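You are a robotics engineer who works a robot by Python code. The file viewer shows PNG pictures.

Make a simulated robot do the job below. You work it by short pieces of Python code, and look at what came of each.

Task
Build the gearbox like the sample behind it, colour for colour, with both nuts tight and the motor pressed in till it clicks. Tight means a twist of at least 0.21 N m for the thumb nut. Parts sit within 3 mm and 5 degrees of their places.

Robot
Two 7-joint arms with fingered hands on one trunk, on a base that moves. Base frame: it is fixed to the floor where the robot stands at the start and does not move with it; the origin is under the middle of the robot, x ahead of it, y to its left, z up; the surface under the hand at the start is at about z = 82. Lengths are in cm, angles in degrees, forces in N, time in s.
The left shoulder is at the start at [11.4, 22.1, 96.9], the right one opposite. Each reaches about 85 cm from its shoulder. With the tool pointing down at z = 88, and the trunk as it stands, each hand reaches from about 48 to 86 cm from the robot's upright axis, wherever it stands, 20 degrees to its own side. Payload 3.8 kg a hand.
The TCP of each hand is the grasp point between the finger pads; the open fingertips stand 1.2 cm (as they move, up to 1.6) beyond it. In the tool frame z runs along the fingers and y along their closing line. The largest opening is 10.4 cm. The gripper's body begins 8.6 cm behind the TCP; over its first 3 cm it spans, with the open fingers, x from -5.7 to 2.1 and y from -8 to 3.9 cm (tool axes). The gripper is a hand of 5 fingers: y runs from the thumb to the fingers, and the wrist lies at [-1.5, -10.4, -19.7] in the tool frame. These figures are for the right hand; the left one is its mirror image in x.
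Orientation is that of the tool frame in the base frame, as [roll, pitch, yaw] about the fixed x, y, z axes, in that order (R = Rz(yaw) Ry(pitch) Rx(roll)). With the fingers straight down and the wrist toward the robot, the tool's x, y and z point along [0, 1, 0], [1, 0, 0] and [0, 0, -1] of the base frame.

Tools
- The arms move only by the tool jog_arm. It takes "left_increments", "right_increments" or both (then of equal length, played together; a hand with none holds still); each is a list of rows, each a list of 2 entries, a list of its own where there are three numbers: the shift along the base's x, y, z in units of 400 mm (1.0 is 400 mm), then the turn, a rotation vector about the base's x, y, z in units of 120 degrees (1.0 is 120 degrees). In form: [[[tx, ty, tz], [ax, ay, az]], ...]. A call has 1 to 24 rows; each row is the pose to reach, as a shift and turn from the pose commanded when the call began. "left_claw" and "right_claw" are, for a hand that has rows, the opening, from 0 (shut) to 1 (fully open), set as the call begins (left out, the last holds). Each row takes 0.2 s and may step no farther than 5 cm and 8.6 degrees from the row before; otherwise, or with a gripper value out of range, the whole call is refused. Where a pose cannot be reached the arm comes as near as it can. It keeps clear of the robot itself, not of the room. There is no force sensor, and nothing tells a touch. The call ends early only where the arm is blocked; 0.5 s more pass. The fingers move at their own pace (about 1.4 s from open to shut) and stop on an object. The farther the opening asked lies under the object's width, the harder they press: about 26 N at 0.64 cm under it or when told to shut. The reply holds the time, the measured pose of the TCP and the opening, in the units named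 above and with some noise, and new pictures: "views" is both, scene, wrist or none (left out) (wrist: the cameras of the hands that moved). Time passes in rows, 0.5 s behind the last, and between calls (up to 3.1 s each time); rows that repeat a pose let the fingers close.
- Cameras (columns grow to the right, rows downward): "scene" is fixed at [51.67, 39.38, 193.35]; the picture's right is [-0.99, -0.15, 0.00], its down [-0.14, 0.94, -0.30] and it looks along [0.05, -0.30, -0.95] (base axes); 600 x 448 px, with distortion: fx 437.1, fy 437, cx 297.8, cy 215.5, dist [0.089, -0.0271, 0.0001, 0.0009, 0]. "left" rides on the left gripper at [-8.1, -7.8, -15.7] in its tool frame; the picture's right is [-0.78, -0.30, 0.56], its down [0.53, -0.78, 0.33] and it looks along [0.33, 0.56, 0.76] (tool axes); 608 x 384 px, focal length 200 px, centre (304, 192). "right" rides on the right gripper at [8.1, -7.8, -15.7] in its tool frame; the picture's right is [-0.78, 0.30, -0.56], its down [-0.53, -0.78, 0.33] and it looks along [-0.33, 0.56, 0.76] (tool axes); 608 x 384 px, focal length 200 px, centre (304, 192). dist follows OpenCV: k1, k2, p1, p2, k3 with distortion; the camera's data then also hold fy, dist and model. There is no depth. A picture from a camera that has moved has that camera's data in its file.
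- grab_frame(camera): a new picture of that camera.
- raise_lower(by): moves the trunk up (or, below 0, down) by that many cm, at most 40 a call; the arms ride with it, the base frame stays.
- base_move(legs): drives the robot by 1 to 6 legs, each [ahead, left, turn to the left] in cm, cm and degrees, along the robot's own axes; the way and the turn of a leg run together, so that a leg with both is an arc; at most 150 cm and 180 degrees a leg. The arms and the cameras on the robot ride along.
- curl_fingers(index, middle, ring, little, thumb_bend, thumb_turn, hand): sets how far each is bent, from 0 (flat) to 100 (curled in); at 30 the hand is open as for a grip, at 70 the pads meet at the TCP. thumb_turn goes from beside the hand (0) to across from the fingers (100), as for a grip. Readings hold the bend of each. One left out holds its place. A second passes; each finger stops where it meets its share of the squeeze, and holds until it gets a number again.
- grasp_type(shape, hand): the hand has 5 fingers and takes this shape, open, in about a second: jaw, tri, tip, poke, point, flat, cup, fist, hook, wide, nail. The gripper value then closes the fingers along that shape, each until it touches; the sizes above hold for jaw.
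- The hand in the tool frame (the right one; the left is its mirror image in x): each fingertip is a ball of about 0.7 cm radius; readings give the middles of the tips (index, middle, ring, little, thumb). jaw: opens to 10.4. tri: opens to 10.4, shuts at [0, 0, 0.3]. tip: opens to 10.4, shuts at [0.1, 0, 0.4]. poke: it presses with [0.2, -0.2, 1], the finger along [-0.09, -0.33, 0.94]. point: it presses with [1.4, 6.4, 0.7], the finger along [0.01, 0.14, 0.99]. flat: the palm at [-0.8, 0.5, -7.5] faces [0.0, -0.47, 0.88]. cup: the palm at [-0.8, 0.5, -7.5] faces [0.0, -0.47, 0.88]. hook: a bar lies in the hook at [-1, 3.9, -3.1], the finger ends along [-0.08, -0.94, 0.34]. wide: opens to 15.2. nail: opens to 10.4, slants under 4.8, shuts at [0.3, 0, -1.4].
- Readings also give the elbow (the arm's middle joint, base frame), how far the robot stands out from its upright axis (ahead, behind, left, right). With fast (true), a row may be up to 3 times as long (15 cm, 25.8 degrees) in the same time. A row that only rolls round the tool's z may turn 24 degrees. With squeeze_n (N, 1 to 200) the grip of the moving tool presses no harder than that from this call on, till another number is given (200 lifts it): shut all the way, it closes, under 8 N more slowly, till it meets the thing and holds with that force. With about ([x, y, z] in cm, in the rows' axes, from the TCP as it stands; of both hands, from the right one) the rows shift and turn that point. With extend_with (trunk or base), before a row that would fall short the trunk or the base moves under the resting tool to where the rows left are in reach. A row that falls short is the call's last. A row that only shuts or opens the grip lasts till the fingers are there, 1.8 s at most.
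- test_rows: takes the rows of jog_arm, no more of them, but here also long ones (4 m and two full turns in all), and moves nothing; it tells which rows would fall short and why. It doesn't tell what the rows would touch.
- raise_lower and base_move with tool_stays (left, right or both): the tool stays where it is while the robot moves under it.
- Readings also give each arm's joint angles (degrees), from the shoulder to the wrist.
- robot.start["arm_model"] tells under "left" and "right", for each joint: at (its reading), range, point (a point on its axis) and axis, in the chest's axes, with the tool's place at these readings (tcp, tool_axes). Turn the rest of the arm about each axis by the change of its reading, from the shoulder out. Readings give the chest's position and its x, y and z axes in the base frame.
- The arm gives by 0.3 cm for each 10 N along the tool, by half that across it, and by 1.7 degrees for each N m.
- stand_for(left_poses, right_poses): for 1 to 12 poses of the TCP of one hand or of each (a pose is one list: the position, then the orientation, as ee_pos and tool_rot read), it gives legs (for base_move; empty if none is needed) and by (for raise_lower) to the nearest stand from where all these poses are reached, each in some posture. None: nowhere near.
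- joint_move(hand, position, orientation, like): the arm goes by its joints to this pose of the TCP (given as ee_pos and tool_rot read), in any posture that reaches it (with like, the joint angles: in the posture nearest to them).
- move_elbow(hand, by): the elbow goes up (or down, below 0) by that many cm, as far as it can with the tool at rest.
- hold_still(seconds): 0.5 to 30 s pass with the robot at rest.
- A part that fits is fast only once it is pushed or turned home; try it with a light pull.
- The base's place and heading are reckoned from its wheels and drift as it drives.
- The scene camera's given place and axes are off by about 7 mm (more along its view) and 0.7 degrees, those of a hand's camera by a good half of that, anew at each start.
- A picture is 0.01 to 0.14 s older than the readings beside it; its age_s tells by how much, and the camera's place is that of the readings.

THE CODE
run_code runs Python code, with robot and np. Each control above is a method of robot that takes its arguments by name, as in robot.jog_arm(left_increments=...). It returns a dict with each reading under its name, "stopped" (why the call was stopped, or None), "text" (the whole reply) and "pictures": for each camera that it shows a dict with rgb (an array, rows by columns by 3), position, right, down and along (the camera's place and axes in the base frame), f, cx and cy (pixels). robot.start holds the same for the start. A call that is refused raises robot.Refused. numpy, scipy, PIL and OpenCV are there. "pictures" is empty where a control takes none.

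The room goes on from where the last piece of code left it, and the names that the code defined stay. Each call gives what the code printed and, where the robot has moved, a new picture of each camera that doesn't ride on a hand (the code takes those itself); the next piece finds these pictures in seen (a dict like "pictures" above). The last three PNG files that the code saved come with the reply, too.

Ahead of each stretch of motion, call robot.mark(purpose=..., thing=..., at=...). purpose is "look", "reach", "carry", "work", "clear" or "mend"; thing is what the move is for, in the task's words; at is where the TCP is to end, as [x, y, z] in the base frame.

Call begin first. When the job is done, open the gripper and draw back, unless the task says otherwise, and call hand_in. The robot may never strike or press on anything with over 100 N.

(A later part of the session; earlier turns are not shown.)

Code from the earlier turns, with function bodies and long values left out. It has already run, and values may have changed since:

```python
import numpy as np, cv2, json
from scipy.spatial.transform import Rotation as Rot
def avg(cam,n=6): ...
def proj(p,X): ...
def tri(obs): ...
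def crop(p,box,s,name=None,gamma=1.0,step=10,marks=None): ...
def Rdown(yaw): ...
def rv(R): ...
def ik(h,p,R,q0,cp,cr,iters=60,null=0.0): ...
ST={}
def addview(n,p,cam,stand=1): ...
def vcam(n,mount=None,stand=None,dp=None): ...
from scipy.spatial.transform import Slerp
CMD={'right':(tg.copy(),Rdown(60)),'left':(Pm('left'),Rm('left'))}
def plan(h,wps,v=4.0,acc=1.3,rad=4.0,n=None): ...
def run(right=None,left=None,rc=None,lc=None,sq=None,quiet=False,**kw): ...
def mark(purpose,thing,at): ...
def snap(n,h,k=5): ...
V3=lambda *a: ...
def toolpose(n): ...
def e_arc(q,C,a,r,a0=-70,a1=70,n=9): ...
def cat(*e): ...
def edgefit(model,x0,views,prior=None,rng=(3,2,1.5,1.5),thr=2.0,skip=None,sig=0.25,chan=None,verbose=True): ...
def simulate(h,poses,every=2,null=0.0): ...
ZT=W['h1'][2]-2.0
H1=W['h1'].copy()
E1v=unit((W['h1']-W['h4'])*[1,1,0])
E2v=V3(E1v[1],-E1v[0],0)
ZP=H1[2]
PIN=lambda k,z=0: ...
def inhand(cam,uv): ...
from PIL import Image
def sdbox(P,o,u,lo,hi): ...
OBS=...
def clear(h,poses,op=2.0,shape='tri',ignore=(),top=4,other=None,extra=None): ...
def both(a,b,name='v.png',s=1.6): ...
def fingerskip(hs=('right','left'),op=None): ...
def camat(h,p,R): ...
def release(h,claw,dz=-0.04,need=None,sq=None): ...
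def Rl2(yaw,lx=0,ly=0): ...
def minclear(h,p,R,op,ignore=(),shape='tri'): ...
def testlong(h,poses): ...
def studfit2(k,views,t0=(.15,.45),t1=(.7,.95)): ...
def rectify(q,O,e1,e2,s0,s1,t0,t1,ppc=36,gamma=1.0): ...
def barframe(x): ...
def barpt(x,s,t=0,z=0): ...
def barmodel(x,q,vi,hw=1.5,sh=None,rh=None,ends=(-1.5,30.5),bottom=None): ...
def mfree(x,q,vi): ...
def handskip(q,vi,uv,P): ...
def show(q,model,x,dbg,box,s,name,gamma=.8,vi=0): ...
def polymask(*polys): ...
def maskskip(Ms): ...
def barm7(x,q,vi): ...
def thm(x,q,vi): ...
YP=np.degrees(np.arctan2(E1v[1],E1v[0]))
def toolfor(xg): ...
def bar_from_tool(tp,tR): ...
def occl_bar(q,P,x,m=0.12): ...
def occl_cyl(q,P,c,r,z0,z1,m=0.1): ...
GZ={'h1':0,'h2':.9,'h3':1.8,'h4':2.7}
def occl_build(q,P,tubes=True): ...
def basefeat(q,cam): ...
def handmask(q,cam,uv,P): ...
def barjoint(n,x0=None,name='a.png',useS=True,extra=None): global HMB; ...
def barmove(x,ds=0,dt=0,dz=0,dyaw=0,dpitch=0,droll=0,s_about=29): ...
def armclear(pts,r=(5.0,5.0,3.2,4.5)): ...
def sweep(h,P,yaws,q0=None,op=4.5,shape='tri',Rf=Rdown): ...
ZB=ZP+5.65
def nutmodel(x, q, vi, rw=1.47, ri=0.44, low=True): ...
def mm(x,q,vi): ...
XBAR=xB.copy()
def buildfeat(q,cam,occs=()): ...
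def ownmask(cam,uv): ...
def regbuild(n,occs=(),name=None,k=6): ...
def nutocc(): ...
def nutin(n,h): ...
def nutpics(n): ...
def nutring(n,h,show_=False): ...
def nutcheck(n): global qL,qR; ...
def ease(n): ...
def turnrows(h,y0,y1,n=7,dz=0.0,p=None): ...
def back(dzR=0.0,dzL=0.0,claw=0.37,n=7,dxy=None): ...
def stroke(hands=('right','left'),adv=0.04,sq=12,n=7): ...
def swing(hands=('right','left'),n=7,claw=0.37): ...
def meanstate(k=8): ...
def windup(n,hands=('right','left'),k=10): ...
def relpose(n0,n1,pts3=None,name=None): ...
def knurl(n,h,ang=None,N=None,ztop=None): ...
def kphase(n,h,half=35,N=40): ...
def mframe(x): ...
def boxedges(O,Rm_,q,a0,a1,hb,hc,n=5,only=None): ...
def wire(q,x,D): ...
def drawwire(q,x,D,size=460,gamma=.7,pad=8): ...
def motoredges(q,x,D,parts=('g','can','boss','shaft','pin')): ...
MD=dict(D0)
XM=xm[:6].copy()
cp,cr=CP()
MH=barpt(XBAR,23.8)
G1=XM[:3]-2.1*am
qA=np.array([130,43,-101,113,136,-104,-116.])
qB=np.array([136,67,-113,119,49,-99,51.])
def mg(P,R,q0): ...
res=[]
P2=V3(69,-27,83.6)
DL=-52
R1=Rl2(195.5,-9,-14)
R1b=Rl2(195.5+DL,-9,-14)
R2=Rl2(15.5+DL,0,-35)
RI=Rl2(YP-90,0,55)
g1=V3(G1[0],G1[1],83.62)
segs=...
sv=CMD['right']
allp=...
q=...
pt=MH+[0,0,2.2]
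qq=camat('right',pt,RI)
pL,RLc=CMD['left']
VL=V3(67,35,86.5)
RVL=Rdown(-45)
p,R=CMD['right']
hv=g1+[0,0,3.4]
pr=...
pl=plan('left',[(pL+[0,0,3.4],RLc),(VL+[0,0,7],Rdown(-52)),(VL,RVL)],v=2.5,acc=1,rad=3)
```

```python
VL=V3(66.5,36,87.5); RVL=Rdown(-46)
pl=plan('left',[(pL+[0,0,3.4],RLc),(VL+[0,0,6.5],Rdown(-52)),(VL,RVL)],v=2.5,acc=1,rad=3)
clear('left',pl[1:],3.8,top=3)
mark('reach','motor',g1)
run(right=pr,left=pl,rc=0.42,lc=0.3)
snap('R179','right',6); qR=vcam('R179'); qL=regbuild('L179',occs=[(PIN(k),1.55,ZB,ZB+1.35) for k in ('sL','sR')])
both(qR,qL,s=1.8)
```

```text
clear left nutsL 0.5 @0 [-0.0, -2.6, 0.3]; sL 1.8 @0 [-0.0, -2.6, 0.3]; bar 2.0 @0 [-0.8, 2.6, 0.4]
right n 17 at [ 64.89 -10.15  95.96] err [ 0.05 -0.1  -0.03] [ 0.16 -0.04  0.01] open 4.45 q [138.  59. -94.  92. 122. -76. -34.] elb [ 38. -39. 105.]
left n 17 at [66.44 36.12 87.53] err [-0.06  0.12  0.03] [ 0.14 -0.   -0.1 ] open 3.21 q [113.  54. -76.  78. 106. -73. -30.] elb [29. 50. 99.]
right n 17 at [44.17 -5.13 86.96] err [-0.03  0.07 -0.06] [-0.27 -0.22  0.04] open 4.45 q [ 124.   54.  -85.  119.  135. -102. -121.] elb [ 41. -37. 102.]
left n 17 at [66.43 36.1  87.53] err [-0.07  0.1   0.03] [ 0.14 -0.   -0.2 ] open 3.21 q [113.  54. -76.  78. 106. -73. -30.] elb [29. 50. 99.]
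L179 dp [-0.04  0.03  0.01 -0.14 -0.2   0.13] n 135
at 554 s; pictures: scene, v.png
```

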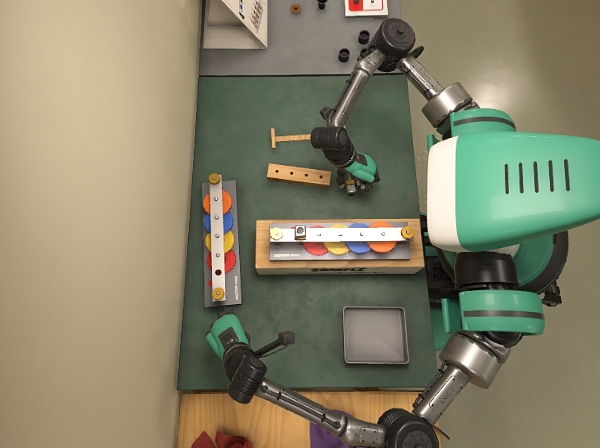

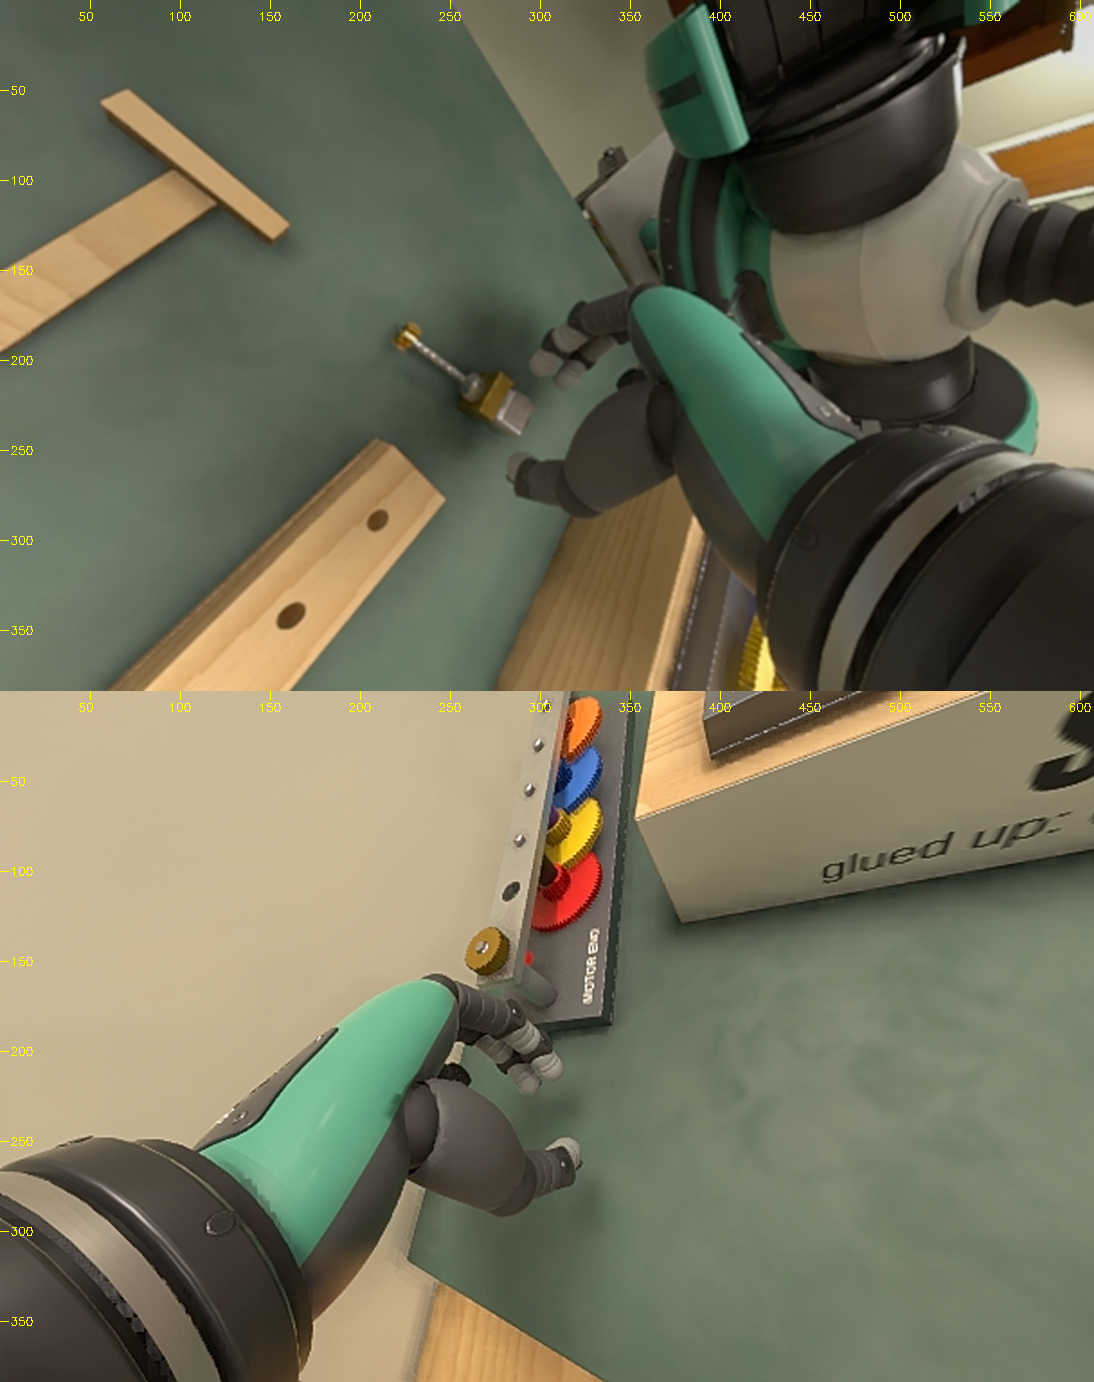

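```python
MD.update(wg=1.25,hg=1.25,lg=1.17,rs=.13,rp=.66,wb=1.15)
def fitlying(q,x0,skip=None,name='a.png'):
    def m(x,q,vi): return motoredges(q,np.r_[x[0],x[1],ZT+1.25,x[2],0,0],MD)
    x,sd,dbg=edgefit(m,x0,[q],rng=(3,2,1.5,1),thr=2,skip=skip); X=np.r_[x[0],x[1],ZT+1.25,x[2],0,0]
    Image.fromarray(drawwire(q,X,MD,600)).save(name); return X
XM1=fitlying(qR,[XM[0],XM[1],XM[3]])
tp,tR=toolpose('R179'); off=tp-CMD['right'][0]; print(off)
am=V3(np.cos(np.radians(XM1[3])),np.sin(np.radians(XM1[3])),0)
R1=Rl2(XM1[3]+270,-9,-14); c=XM1[:3]-2.1*am; g1=c-R1@V3(0,-0.1,0.33)-V3(off[0],off[1],0); g1[2]=83.66; print(g1, c)
for t_ in ([0.85,2.9,.38],[-.9,2.9,.38],[0,-3.0,.3],[0.85,1.7,.38],[-.9,1.7,.38],[0,-1.9,.3]): print(np.round((g1+R1@t_-XM1[:3])@np.array([am,[-am[1],am[0],0],[0,0,1]]).T,2), 'bottom over table %.2f'%((g1+R1@t_)[2]-.7-ZT))
```

```text
fit [44.873, -7.138, -76.33] sd [0.009, 0.009, 0.157] n [82] med 0.31 px
[ 0.15 -0.02 -0.  ]
[44.11 -5.19 83.66] [44.38 -5.1  83.16]
[-1.35 -3.06 -0.52] bottom over table 0.03
[-3.04 -3.12 -0.1 ] bottom over table 0.45
[-2.15  2.72  0.68] bottom over table 1.23
[-1.35 -1.87 -0.33] bottom over table 0.22
[-3.04 -1.94  0.09] bottom over table 0.64
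[-2.15  1.64  0.51] bottom over table 1.06
at 554 s; pictures: a.png
```

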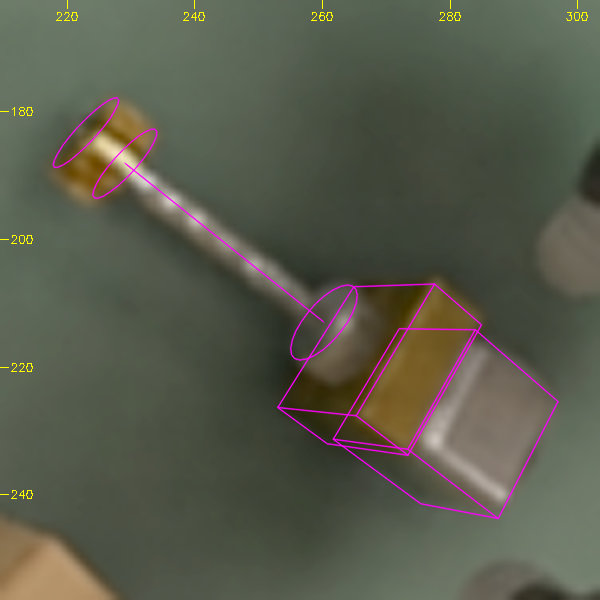

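```python
am=V3(np.cos(np.radians(-75)),np.sin(np.radians(-75)),0); O1=V3(44.86,-7.15,ZT+1.25)
R1=Rl2(195,-9,-14); c=O1-2.0*am; g1=c-R1@V3(0,-0.1,0.33)-V3(0.1,0,0); g1[2]=83.68
mark('reach','motor',g1)
run(right=[(g1+[0,0,d],R1) for d in (2.8,1.8,0.8,0.2,0)],rc=0.385)
run(right=[(g1,R1)]*2,rc=0,sq=18)
print(ST['right_fingertips'])
```

```text
right n 5 at [44.11 -5.39 83.76] err [-0.01 -0.06  0.08] [-0.33 -0.03  0.08] open 3.83 q [ 120.   55.  -87.  121.  130. -100. -122.] elb [ 41. -37. 101.]
right n 2 at [44.01 -5.24 83.73] err [-0.11  0.09  0.05] [-0.3  -0.12  0.06] open 2.13 q [ 120.   55.  -87.  121.  130. -100. -122.] elb [ 41. -37. 101.]
[[0.79, 1.69, 0.41], [-0.92, 1.7, 0.29], [-2.48, -0.58, -6.45], [-3.52, -0.77, -7.01], [-0.03, -1.8, 0.29]]
at 558 s; pictures: scene
```

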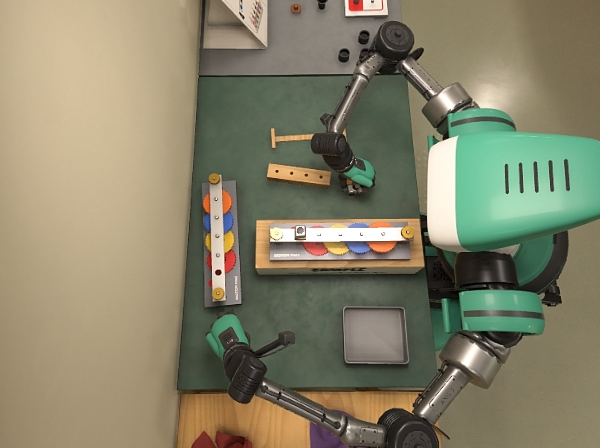

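```python
snap('R180','right',6); qR=vcam('R180')
def fitmotor(views,x0,skip=None,prior=None,name='a.png',parts=None,rng=(3,2,1.5,1),size=520):
    def m(x,q,vi): return motoredges(q,x,MD) if parts is None else motoredges(q,x,MD,parts[vi])
    x,sd,dbg=edgefit(m,x0,views,rng=rng,thr=2,skip=skip,prior=prior)
    if name: Image.fromarray(np.hstack([drawwire(q,x,MD,size) for q in views])).save(name)
    return x
x0=np.r_[O1,-75,0,0]
XM2=fitmotor([qR],x0,skip=fingerskip(('right',)),prior=lambda x:np.r_[(x[2]-x0[2])/.08,x[4]/2,x[5]/3])
P2=V3(69,-26.5,83.68); DL=-54; R1b=Rl2(195+DL,-9,-14)
p,R=CMD['right']; pre=[(p+[0,0,d],R) for d in (0.3,0.9)]
sv=CMD['right']; CMD['right']=pre[-1]; pl=pre+plan('right',[(p+[0,0,4.6],R),(P2+[0,0,4.2],R1b),(P2+[0,0,0.7],R1b)],v=3.8,acc=1.1,rad=3); CMD['right']=sv
O_,Rm_=mframe(XM2); mballs=np.array([np.r_[R.T@(O_+Rm_[:,0]*s-p),r] for s,r in ((-2.6,1.5),(-1,1.5),(1,.5),(3,.4),(5.2,.8))])
clear('right',pl[3:],2.1,ignore=('motor','table'),extra=mballs,top=4); testlong('right',pl+[(P2,R1b)]); print(len(pl))
```

```text
fit [44.735, -7.139, 83.403, -74.106, -0.835, 0.035] sd [0.029, 0.032, 0.053, 0.258, 0.549, 0.542] n [79] med 0.34 px
  clear right rack 2.3 @3 [-0.6, -0.0, 0.5]; stand 3.2 @7 [-0.6, -0.0, 0.5]; head 6.7 @1 [-1.8, -0.5, -11.5]; block 7.7 @0 [-3.8, 1.1, -4.5]
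every row is in reach
16
at 558 s; pictures: scene, a.png
```

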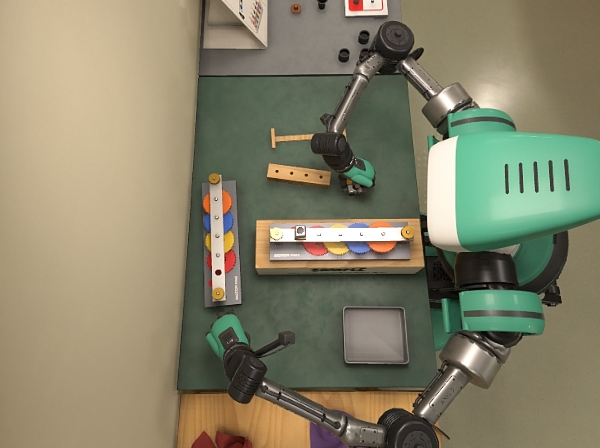

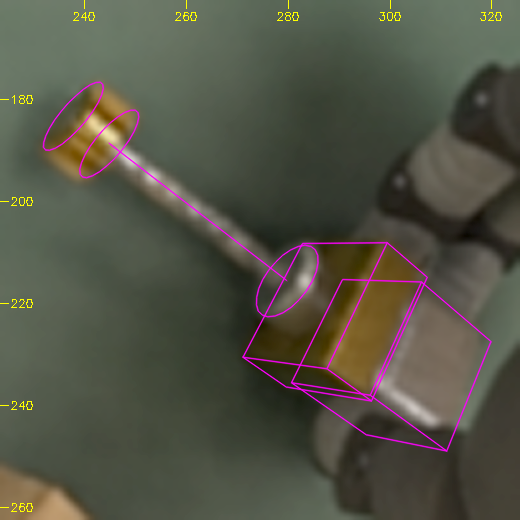

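```python
mark('carry','motor',P2)
run(right=pl)
OBS.pop('motor',None)
snap('R181','right',6); qR=vcam('R181')
tp0,tR0=toolpose('R180'); tp,tR=toolpose('R181')
def carried(x,n0,n1):
    tp0,tR0=toolpose(n0); tp,tR=toolpose(n1); O_,Rm_=mframe(x); D=tR@tR0.T
    return np.r_[tp+D@(O_-tp0),Rot.from_matrix(D@Rm_).as_euler('ZYX',degrees=True)]
x0=carried(XM2,'R180','R181'); print(x0,tp-CMD['right'][0])
XM3=fitmotor([qR],x0,skip=fingerskip(('right',)),prior=lambda x:np.r_[(x[2]-x0[2])/.08,x[4]/2,x[5]/3])
```

```text
right n 16 at [ 69.   -26.55  84.23] err [ 0.   -0.05 -0.15] [-0.04 -0.01  0.26] open 2.11 q [ 120.   56.  -90.   60.  121. -106. -128.] elb [ 40. -38. 100.]
[  67.88  -28.14   83.85 -127.83   -0.47   -0.11] [-0.07 -0.03 -0.22]
fit [67.849, -28.223, 83.915, -128.235, -0.872, 2.804] sd [0.008, 0.029, 0.04, 0.176, 0.369, 0.493] n [83] med 0.25 px
at 561 s; pictures: scene, a.png
```

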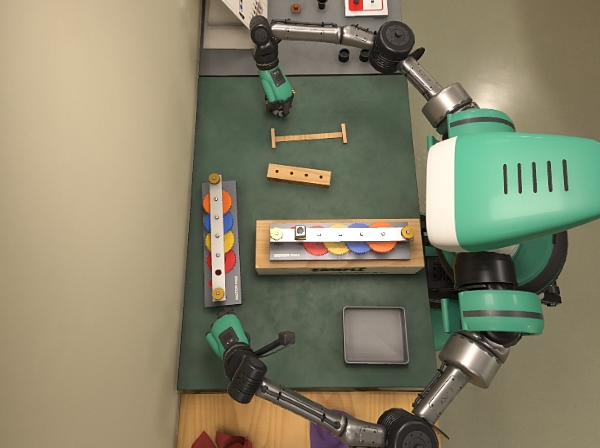

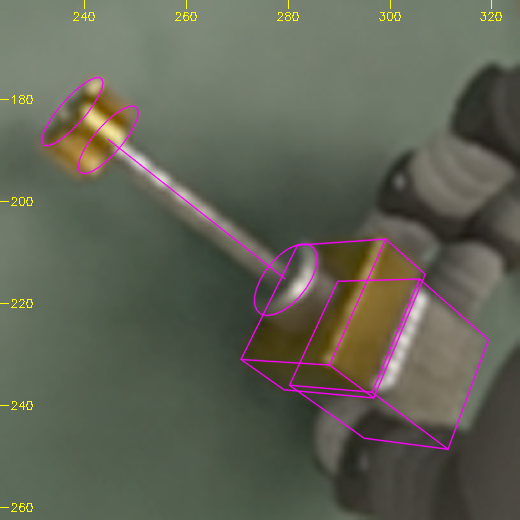

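```python
p,R=CMD['right']
run(right=[(p+[0,0,-d],R) for d in (0.25,0.43,0.5)])
release('right',0.40,dz=0.0)
snap('R182','right',6); qR=vcam('R182')
def fitlying2(q,x0,name='a.png',skip=None):
    def m(x,q,vi): return motoredges(q,np.r_[x[0],x[1],x[3],x[2],0,0],MD)
    x,sd,dbg=edgefit(m,np.r_[x0,ZT+1.25],[q],rng=(3,2,1.5,1),thr=2,skip=skip,prior=lambda x:(x[3]-ZT-1.25)/.08); X=np.r_[x[0],x[1],x[3],x[2],0,0]
    Image.fromarray(drawwire(q,X,MD,560)).save(name); return X
XM4=fitlying2(qR,[XM3[0],XM3[1],XM3[3]],skip=fingerskip(('right',)))
am=V3(np.cos(np.radians(XM4[3])),np.sin(np.radians(XM4[3])),0)
R2=Rl2(XM4[3]+90,0,-35); g2=XM4[:3]-2.45*am+R2@V3(0,0.08,0); g2[2]=83.55; print(g2,XM4[3]+90)
p,R=CMD['right']
pl=plan('right',[(p+[0,0,3.8],R),(V3(g2[0],g2[1],88.2),Rl2(52,0,-12)),(g2+[0,0,3.9],R2),(g2+[0,0,2.8],R2)],v=4.6,acc=1.4,rad=3)
OBS['motor']=(lambda O_,a_:(lambda P:np.minimum(sdbox(P,V3(*O_[:2],0),a_,(-3.7,-1.25,80),(0,1.25,ZT+2.5)),sdbox(P,V3(*O_[:2],0),a_,(0,-.7,80),(5.6,.7,ZT+2)))))(XM4[:3].copy(),am.copy())
print(len(pl)); clear('right',pl[1:],4.1,top=4); testlong('right',pl+[(g2,R2)])
```

```text
right n 3 at [ 68.95 -26.44  83.84] err [-0.05  0.06 -0.04] [-0.04 -0.01  0.26] open 2.11 q [ 119.   56.  -90.   61.  121. -106. -128.] elb [ 40. -38. 100.]
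right n 1 at [ 68.97 -26.48  83.89] err [-0.03  0.02  0.01] [0.24 0.03 0.31] open 4.41 q [ 119.   56.  -90.   60.  121. -106. -128.] elb [ 40. -38. 100.]
fit [67.887, -28.405, -128.588, 83.71] sd [0.008, 0.031, 0.133, 0.051] n [77] med 0.39 px
[ 69.48 -26.54  83.55] -38.58770677400017
27
  clear right motor 1.3 @25 [0.8, 2.8, 0.4]; table 2.8 @0 [0.8, 2.8, 0.4]; stand 4.0 @0 [-0.9, 2.8, 0.4]; nutsR 6.7 @25 [8.5, -8.5, -16.7]
every row is in reach
at 564 s; pictures: scene, a.png
```

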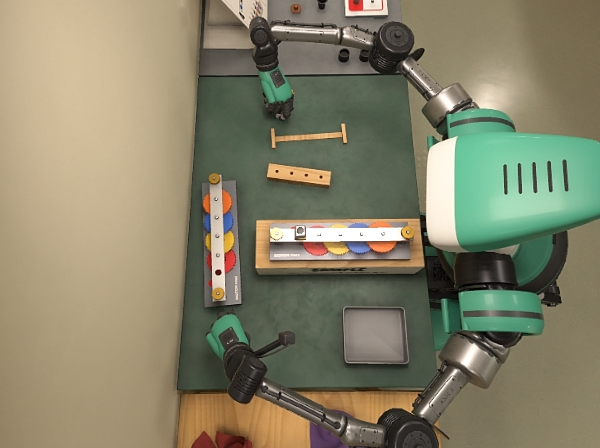

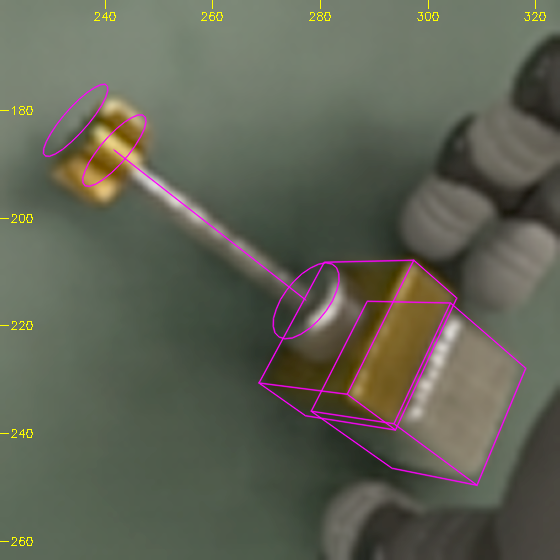

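```python
mark('reach','motor',g2)
run(right=pl)
snap('R183','right',6); qR=vcam('R183')
addview('S183',avg('scene',8),'S'); qS=vcam('S183')
X0=XM4.copy(); X0[2]=ZT+1.25
a=drawwire(qR,X0,MD,560,pad=16); b=drawwire(qS,X0,MD,560); Image.fromarray(np.hstack([a,b])).save('a.png')
crop(qR,(0,0,608,384),2,'v.png',.8,step=50);
```

```text
right n 14 at [ 69.44 -26.44  88.02] err [-0.04  0.1  -0.15] [0.2  0.1  0.01] open 4.28 q [124.  79. -88.  97.  98. -66. -26.] elb [ 31. -44. 100.]
right n 13 at [ 69.41 -26.66  86.31] err [-0.07 -0.12 -0.04] [-0.18 -0.07 -0.1 ] open 4.28 q [ 130.   46. -107.   86.   59. -112.   64.] elb [ 43. -34. 104.]
at 570 s; pictures: scene, a.png, v.png
```

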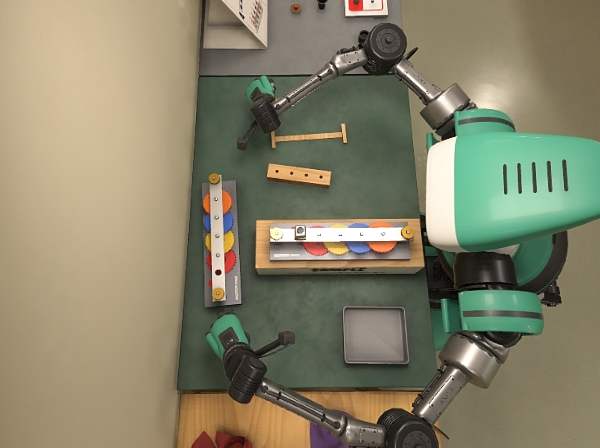

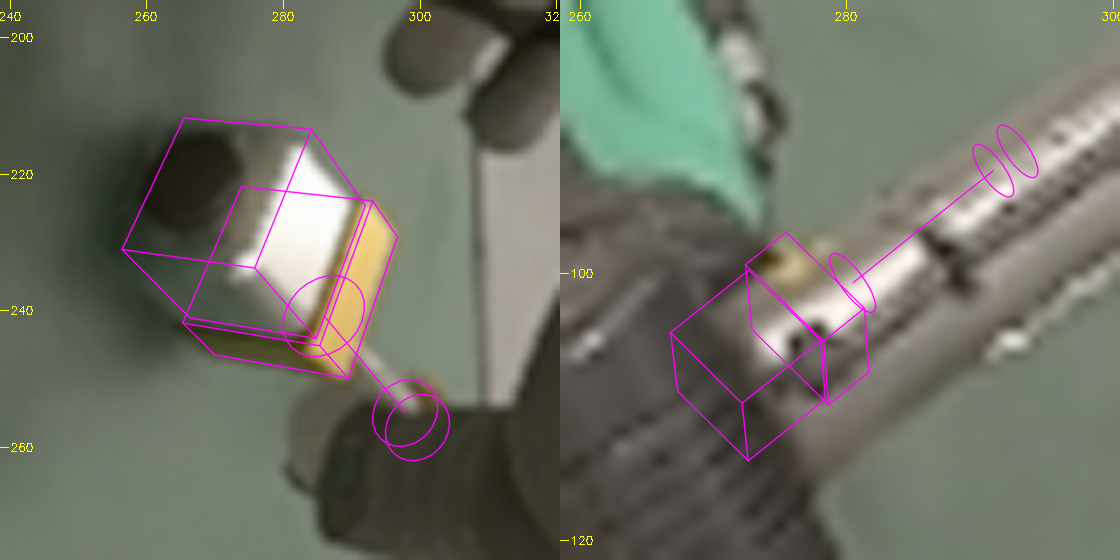

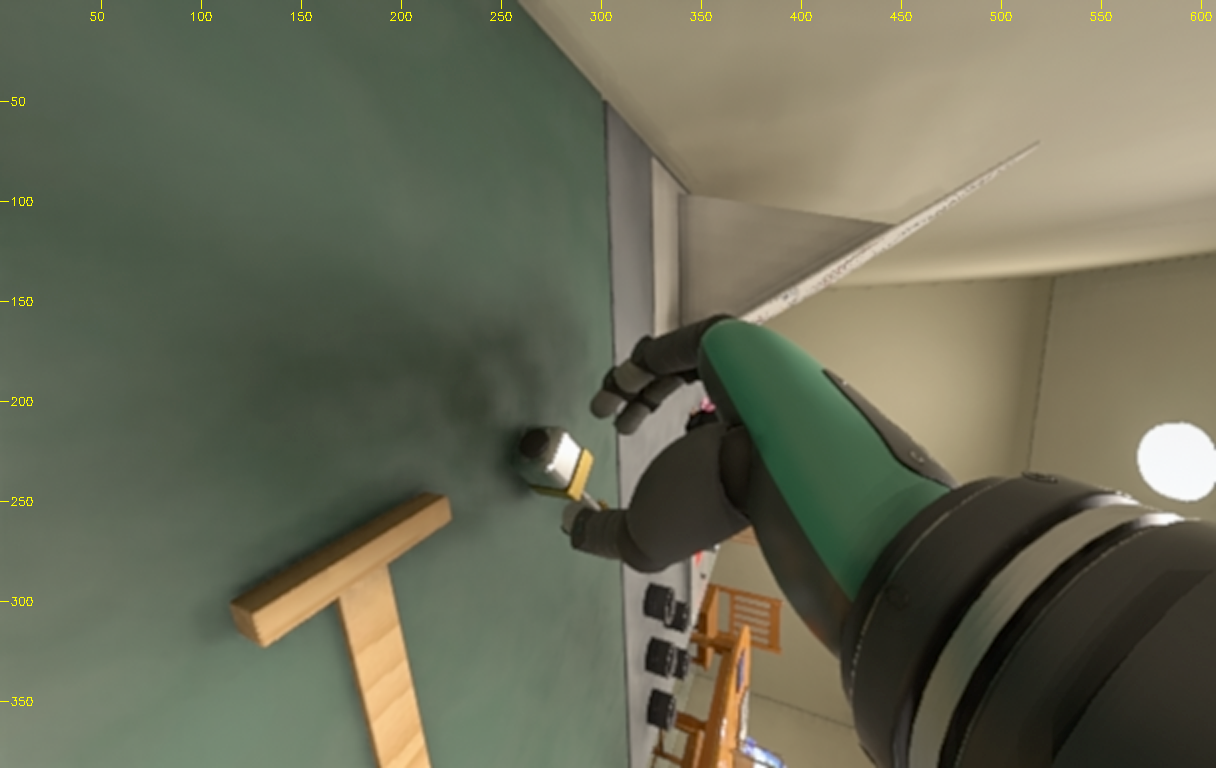

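```python
q182=vcam('R182'); Mk=polymask([(281,250),(300,253),(313,253),(318,235),(360,200),(360,300),(281,280)])
def m(x,q,vi):
    P,T=motoredges(q,np.r_[x[0],x[1],x[3],x[2],0,0],MD); return (P+x[4:7] if vi==0 else P),T
x,sd,dbg=edgefit(m,np.r_[X0[0],X0[1],X0[3],ZT+1.25,0,0,0],[q182,qR],rng=(3,2,1.5,1),thr=2,skip=maskskip([None,Mk]),prior=lambda x:np.r_[(x[3]-ZT-1.25)/.05,x[4:7]/.15])
XM5=np.r_[x[0],x[1],x[3],x[2],0,0]
Image.fromarray(np.hstack([drawwire(q182,XM5+np.r_[x[4:7],0,0,0],MD,520),drawwire(qR,XM5,MD,520)])).save('a.png')
tp,tR=toolpose('R183'); off=tp-CMD['right'][0]; print(off)
am=V3(np.cos(np.radians(XM5[3])),np.sin(np.radians(XM5[3])),0)
R2=Rl2(XM5[3]+90,0,-35); g2=XM5[:3]-2.45*am+R2@V3(0,0.08,0)-off; g2[2]=XM5[2]+0.40-off[2]; print(g2-CMD['right'][0],g2)
```

```text
fit [68.037, -27.718, -127.628, 83.434, -0.142, -0.503, -0.573] sd [0.036, 0.122, 0.179, 0.069, 0.038, 0.126, 0.085] n [56, 61] med 0.39 px
[ 0.13  0.17 -0.06]
[-0.01  0.55 -2.46] [ 69.47 -25.99  83.89]
at 570 s; pictures: a.png
```

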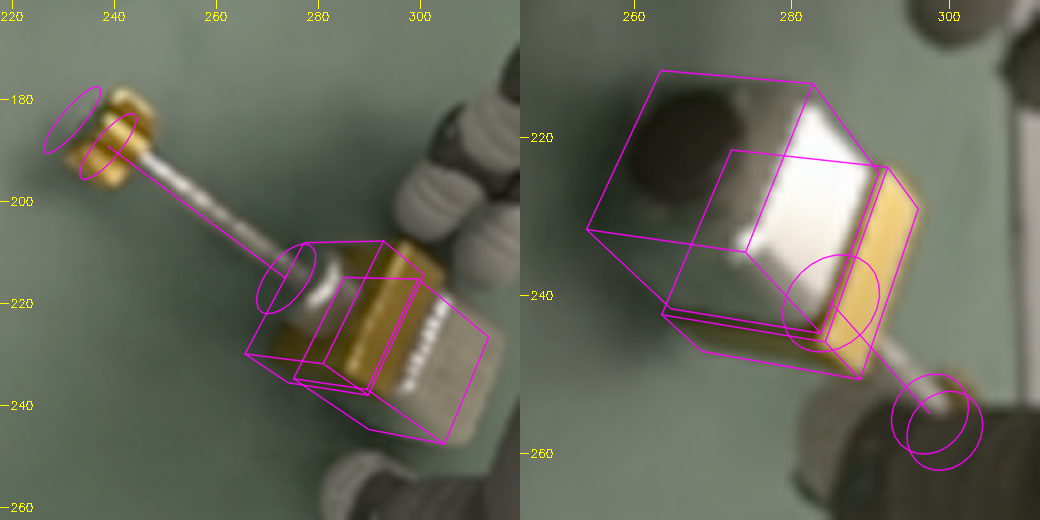

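```python
prs=[((297,208),(289.5,250)),((285,233),(296.5,229)),((305.5,215),(283.5,246)),((294,239),(292,223.5))]
Cs=[]
for u,v in prs:
    X,e=tri([(q182,u),(qR,v)]); Cs.append(X); print(X,e)
Cs=np.array(Cs); print('centre',Cs.mean(0),'width',np.linalg.norm(Cs[0]-Cs[1]),np.linalg.norm(Cs[2]-Cs[3]),'len',np.linalg.norm(Cs[0]-Cs[2]),np.linalg.norm(Cs[1]-Cs[3]))
X,e=tri([(q182,(239.5,187)),(qR,(300,254))]); print('pinion',X,e)
Oc=(Cs[0]+Cs[1])/2-[0,0,1.25]
def m(x,q,vi):
    P,T=motoredges(q,np.r_[x[0],x[1],x[3],x[2],x[7],0],MD,('g','boss','shaft','pin') if vi==0 else ('g','shaft')); return (P+x[4:7] if vi==0 else P),T
x,sd,dbg=edgefit(m,np.r_[Oc[0],Oc[1],-127,Oc[2],0,0,0,0],[q182,qR],rng=(2,1.5,1),thr=2,skip=maskskip([None,Mk]),prior=lambda x:np.r_[x[4:7]/.1,x[7]/1])
XM5=np.r_[x[0],x[1],x[3],x[2],x[7],0]
Image.fromarray(np.hstack([drawwire(q182,XM5+np.r_[x[4:7],0,0,0],MD,520),drawwire(qR,XM5,MD,520)])).save('a.png')
```

```text
[ 66.97 -27.33  84.58] [array([-0. ,  0.2]), array([-0. ,  0.2])]
[ 68.96 -28.87  84.55] [array([ 0. , -0.2]), array([ 0. , -0.2])]
[ 67.7  -26.23  84.49] [array([ 0. , -0.3]), array([ 0. , -0.3])]
[ 69.7  -27.87  84.5 ] [array([-0.,  0.]), array([-0.,  0.])]
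centre [ 68.33 -27.58  84.53] width 2.5138384810283703 2.5879923341034314 len 1.3207925418889652 1.2366688077254728
pinion [ 64.92 -32.25  83.45] [array([-0.3,  1.1]), array([0. , 0.7])]
fit [68.031, -27.852, -126.832, 83.44, -0.091, -0.442, 0.222, -2.723] sd [0.04, 0.123, 0.131, 0.068, 0.04, 0.126, 0.078, 0.263] n [77, 46] med 0.29 px
at 570 s; pictures: a.png
```

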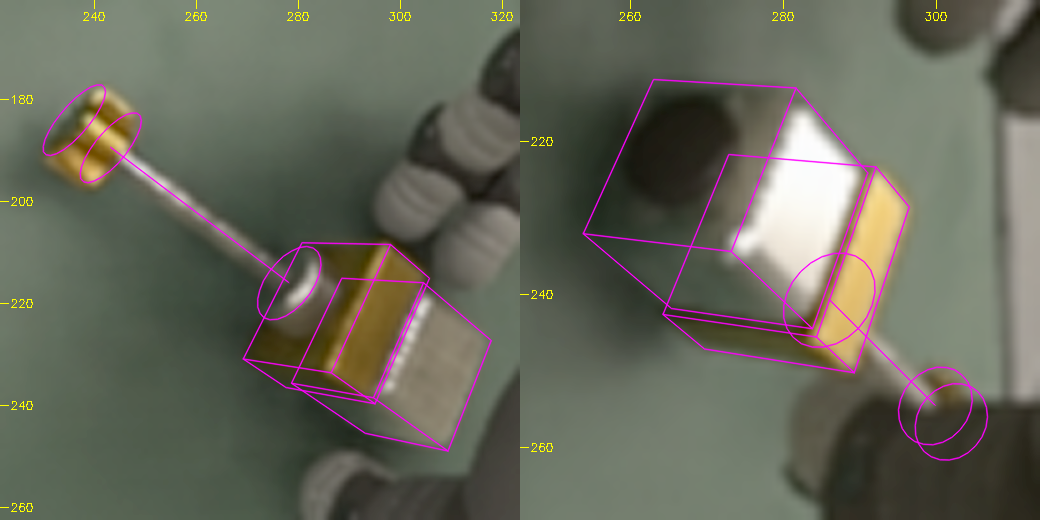

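```python
O5=V3(67.97,-28.10,83.28); HD=-126.8; am=V3(np.cos(np.radians(HD)),np.sin(np.radians(HD)),0)
R2=Rl2(HD+90,0,-35); g2=O5-2.45*am+R2@V3(0,0.08,0)-V3(0.08,0.1,0); g2[2]=83.62; print(g2-CMD['right'][0])
run(right=[(g2+[0,0,d],R2) for d in (2.2,1.3,0.55,0.13,0)])
run(right=[(g2,R2)]*2,rc=0,sq=26)
print(ST['right_fingertips'])
```

```text
[-0.06  0.25 -2.73]
right n 5 at [ 69.43 -26.32  83.57] err [ 0.01 -0.03 -0.05] [-0.1  -0.13 -0.09] open 4.28 q [ 128.   47. -108.   88.   58. -110.   66.] elb [ 43. -34. 103.]
right n 2 at [ 69.42 -26.32  83.78] err [-0.   -0.03  0.16] [-0.22 -0.45 -0.06] open 2.11 q [ 128.   47. -108.   88.   58. -110.   66.] elb [ 43. -34. 103.]
[[0.87, 1.5, 0.5], [-0.93, 1.84, 0.43], [-2.5, -0.68, -5.46], [-3.56, -0.86, -6.29], [0.04, -2.17, 0.36]]
at 573 s; pictures: scene
```

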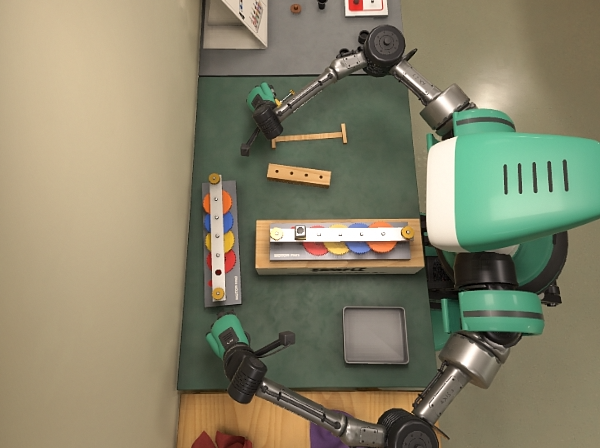

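```python
snap('R184','right',8); qR=vcam('R184'); addview('S184',avg('scene',10),'S'); qS=vcam('S184')
X0=np.r_[O5,HD,-2.7,0]
a=drawwire(qR,X0,MD,600,pad=14); b=drawwire(qS,X0,MD,600); c=crop(qR,(265,195,335,265),600/70,None,.55)
Image.fromarray(np.hstack([a,b[:600],cv2.resize(c,(600,600))])).save('a.png'); print(ST['right_opening'])
```

```text
2.11
at 573 s; pictures: a.png
```

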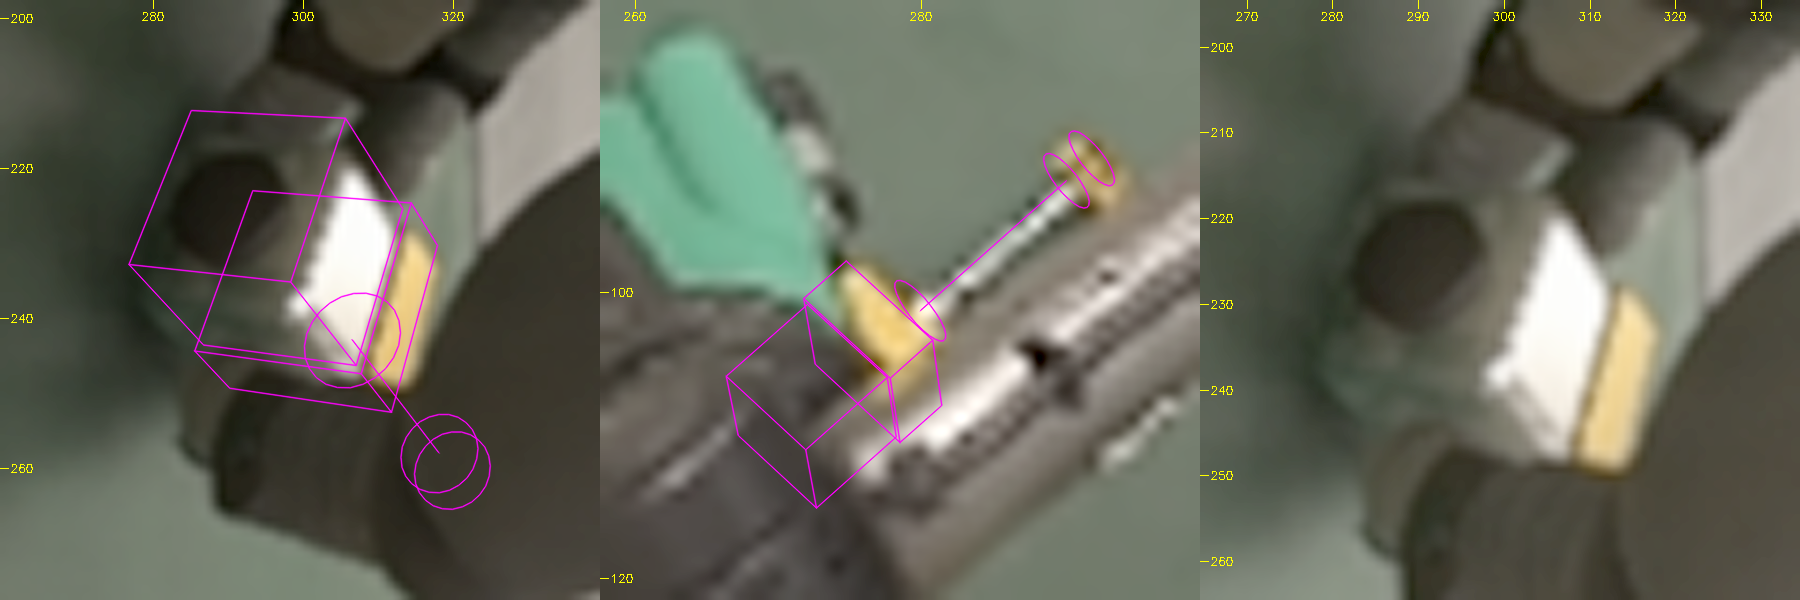

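```python
MD.update(wg=1.27,hg=1.27,lg=1.25,wb=1.15,lc=3.45,rc=.4)
MkR=polymask([(283,244),(296,247),(312,250),(318,233),(325,225),(360,200),(360,300),(281,280)],[(288,205),(325,205),(320,226),(310,224),(305,217),(288,216)])
MkS=polymask([(255,80),(272,80),(275,100),(279,106),(283,104),(305,92),(305,125),(255,125)])
def capedges(q,x):
    O_,Rm_=mframe(x); return e_arc(q,O_-Rm_[:,0]*MD.get('lcap',3.7),Rm_[:,0],MD.get('rcap',.72),100,260,10)
def m(x,q,vi):
    e=motoredges(q,x[:6],MD,('g','can') if vi==0 else ('g','boss','shaft','pin')); return cat(e,capedges(q,x[:6])) if vi==0 else (e[0]+x[6]*q['right']+x[7]*q['down'],e[1])
x0=X0+np.r_[R2@V3(0,-.33,0),-2,0,0]; x0[2]=X0[2]
x,sd,dbg=edgefit(m,np.r_[x0,0,0],[qR,qS],rng=(2,1.5,1),thr=2,skip=maskskip([MkR,MkS]),prior=lambda x:np.r_[(x[2]-x0[2])/.1,(x[4]+2.7)/1.5,x[5]/2,x[6:8]/.08])
XM6=x[:6]; Image.fromarray(np.hstack([drawwire(qR,XM6,MD,560),drawwire(qS,XM6,MD,560)])).save('a.png')
tp,tR=toolpose('R184'); O_,Rm_=mframe(XM6); MT_O=tR.T@(O_-tp); MT_R=tR.T@Rm_; print(MT_O); print(MT_R)
def motorgoal(pos,twist=0.0):
    """tool pose that holds the motor upright, square to the bar, its gearbox face at pos"""
    a=V3(0,0,-1); b=Rot.from_euler('z',twist,degrees=True).apply(np.sign(MT_R[1,1])*E2v); Rg=np.stack([a,b,np.cross(a,b)],1); R=Rg@MT_R.T
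    return np.array(pos)-R@MT_O,R
hv,RI=motorgoal(MH+[0,0,5.53+1.3]); print(hv,np.degrees(rv(RI@Rl2(YP-90,0,55).T)))
p,R=CMD['right']; pre=[(p+[0,0,d],R) for d in (0.4,1.0)]
Rmid=Slerp([0,1],Rot.from_matrix([R,RI]))(0.55).as_matrix()
sv=CMD['right']; CMD['right']=pre[-1]; plm=pre+plan('right',[(p+[0,0,5],R),(V3(71,-15,98.5),Rmid),(V3(73.5,3,102),RI),(hv+[0,0,2.3],RI),(hv,RI)],v=3.8,acc=1.0,rad=4); CMD['right']=sv
mballs=np.array([np.r_[MT_O+MT_R[:,0]*s,r] for s,r in ((-2.6,1.5),(-1,1.5),(1,.5),(3,.4),(5.0,.8))])
OBS.pop('motor',None); print(len(plm)); clear('right',plm[3:],2.1,extra=mballs,top=7,other=[CMD['left']]); testlong('right',plm); simulate('right',plm,every=5)
```

```text
fit [67.76, -27.814, 83.341, -126.321, -1.508, 6.311, 0.082, 0.031] sd [0.031, 0.099, 0.055, 0.583, 0.57, 1.522, 0.07, 0.069] n [28, 46] med 0.30 px
[-1.61 -0.42  1.61]
[[-0.83 -0.05 -0.55]
 [ 0.01  0.99 -0.1 ]
 [ 0.55 -0.09 -0.83]]
[74.03 23.23 98.61] [1.27 0.95 5.91]
29
  clear right bar 1.0 @25 [-5.8, -0.4, 4.4]; table 2.6 @0 [0.6, -0.4, 0.2]; nutsL 2.9 @24 [-5.8, -0.4, 4.4]; h1 3.3 @25 [-5.8, -0.4, 4.4]; wall 3.7 @24 [-4.7, 2.6, -8.9]; h2 3.9 @20 [-5.8, -0.4, 4.4]; sL 4.0 @25 [-5.8, -0.4, 4.4]
every row is in reach
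0 [ 69.42 -26.29  84.02] q [ 128.   47. -107.   88.   58. -110.   65.] err 0.0 m 5 elb [ 43. -34. 103.] wr [ 67. -12. 101.] cam [73. -9. 92.]
5 [ 69.6  -24.99  89.75] q [ 133.   48. -103.   87.   62. -110.   60.] err 0.0 m 5 elb [ 42. -34. 105.] wr [ 66. -13. 108.] cam [ 72.  -9. 100.]
10 [ 70.5  -18.55  95.39] q [134.  53. -89.  86.  80. -97.  54.] err 0.0 m 18 elb [ 40. -37. 105.] wr [ 64. -18. 117.] cam [ 69.  -9. 112.]
15 [71.78 -9.37 99.6 ] q [127.  54. -78.  82.  99. -79.  48.] err 0.0 m 36 elb [ 40. -37. 103.] wr [ 65. -21. 118.] cam [ 67. -10. 118.]
20 [ 73.45   3.54 101.82] q [114.  44. -69.  75. 116. -57.  37.] err 0.0 m 48 elb [ 44. -33. 100.] wr [ 69. -16. 112.] cam [ 69.  -7. 118.]
25 [ 73.98  21.2  101.02] q [117.  19. -75.  61. 109. -47.  45.] err 0.0 m 42 elb [ 48. -21. 101.] wr [ 70.   1. 111.] cam [ 70.  11. 116.]
28 [74.03 23.23 98.61] q [115.  17. -76.  60. 108. -44.  45.] err 0.0 m 40 elb [ 48. -19. 100.] wr [ 70.   3. 108.] cam [ 70.  13. 114.]
at 573 s; pictures: scene, a.png
```

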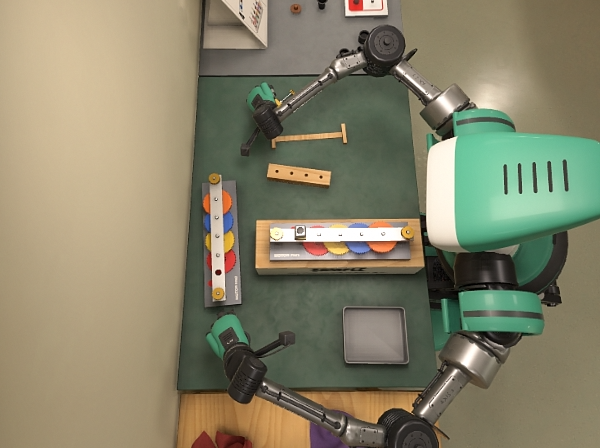

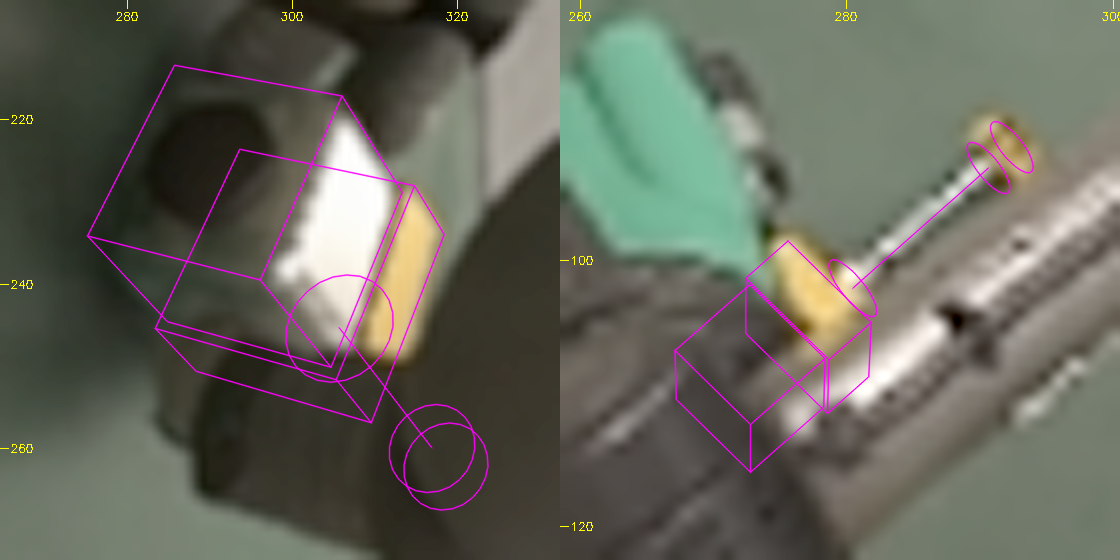

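```python
XM6=np.r_[67.72,-27.87,83.3,-127.8,-2.3,0]
tp,tR=toolpose('R184'); O_,Rm_=mframe(XM6); MT_O=tR.T@(O_-tp); MT_R=tR.T@Rm_
hv,RI=motorgoal(MH+[0,0,5.53+1.6]); print(hv)
mark('carry','motor',hv-[0,0,7.1])
run(right=[(p+[0,0,d],R) for d in (0.4,1.0,1.9,3.0)])
snap('R185','right',5); q=vcam('R185')
a=crop(qR,(265,195,335,265),8,None,.55); b=crop(q,(265,195,335,265),8,None,.55); Image.fromarray(np.hstack([a,b])).save('b.png')
g0=qR['flt'][215:250,283:320].mean(2); g1_=q['flt'][215:250,283:320].mean(2); sh,resp=cv2.phaseCorrelate(g0.astype(np.float64),g1_.astype(np.float64)); print(sh,resp,ST['right_opening'],ST['right_fingertips'])
```

```text
[73.95 23.08 98.98]
right n 4 at [ 69.38 -26.27  86.45] err [-0.04  0.02 -0.17] [ 0.03 -0.13  0.06] open 1.67 q [ 131.   46. -107.   87.   59. -111.   63.] elb [ 42. -34. 104.]
(1.4038231901136804, -1.017660403281777) 0.6315357084907525 1.67 [[1.03, 1.42, 0.4], [-0.81, 1.52, 0.35], [-2.52, -0.53, -6.51], [-3.71, -0.7, -7.07], [-0.01, -1.88, 0.34]]
at 574 s; pictures: scene, b.png
```

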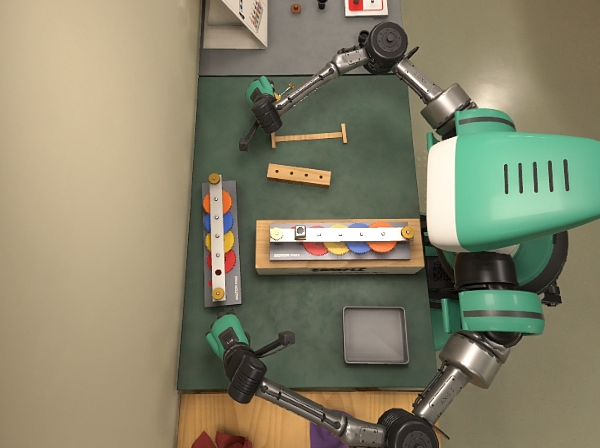

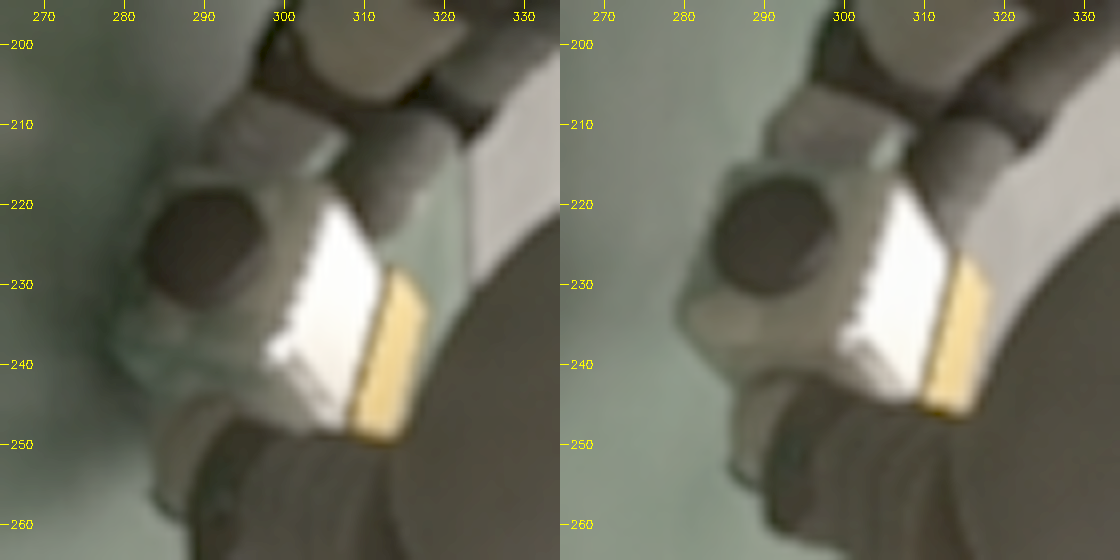

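```python
MT_O=MT_O+[0,0.2,-0.08]
hv,RI=motorgoal(MH+[0,0,5.53+1.6]); hv=hv-V3(-0.03,0.1,0.03)
p,R=CMD['right']; Rmid=Slerp([0,1],Rot.from_matrix([R,RI]))(0.55).as_matrix()
plm=plan('right',[(p+[0,0,3],R),(V3(71,-15,98.5),Rmid),(V3(73.5,3,102),RI),(hv+[0,0,2.3],RI),(hv,RI)],v=3.9,acc=1.0,rad=4)
clear('right',plm,2.1,extra=mballs,top=3,other=[CMD['left']])
run(right=plm)
NUTS=[(PIN(k),1.55,ZB,ZB+1.35) for k in ('sL','sR')]
qR=regbuild('R186',occs=NUTS); qL=regbuild('L186',occs=NUTS); qS=regbuild('S186',occs=NUTS)
both(qR,qL,s=1.8)
```

```text
clear right bar 1.3 @25 [-5.8, -0.4, 4.4]; nutsL 2.9 @24 [-5.8, -0.4, 4.4]; table 3.2 @0 [0.6, -0.4, 0.2]
right n 13 at [ 71.47 -10.39  99.53] err [-0.19 -0.11  0.11] [ 0.19 -0.2   0.26] open 1.5 q [131.  57. -83.  87.  97. -77.  54.] elb [ 39. -38. 104.]
right n 13 at [73.75 23.03 98.82] err [-0.02  0.03 -0.09] [0.08 0.15 0.05] open 1.5 q [118.  22. -83.  70. 100. -36.  61.] elb [ 48. -22. 102.]
R186 dp [ 0.07 -0.09  0.05  0.14  0.04 -0.08] n 19
L186 dp [-0.1   0.03  0.03 -0.1  -0.11  0.14] n 132
S186 dp [ 0.02 -0.01 -0.04 -0.04  0.03  0.28] n 103
at 581 s; pictures: scene, v.png
```

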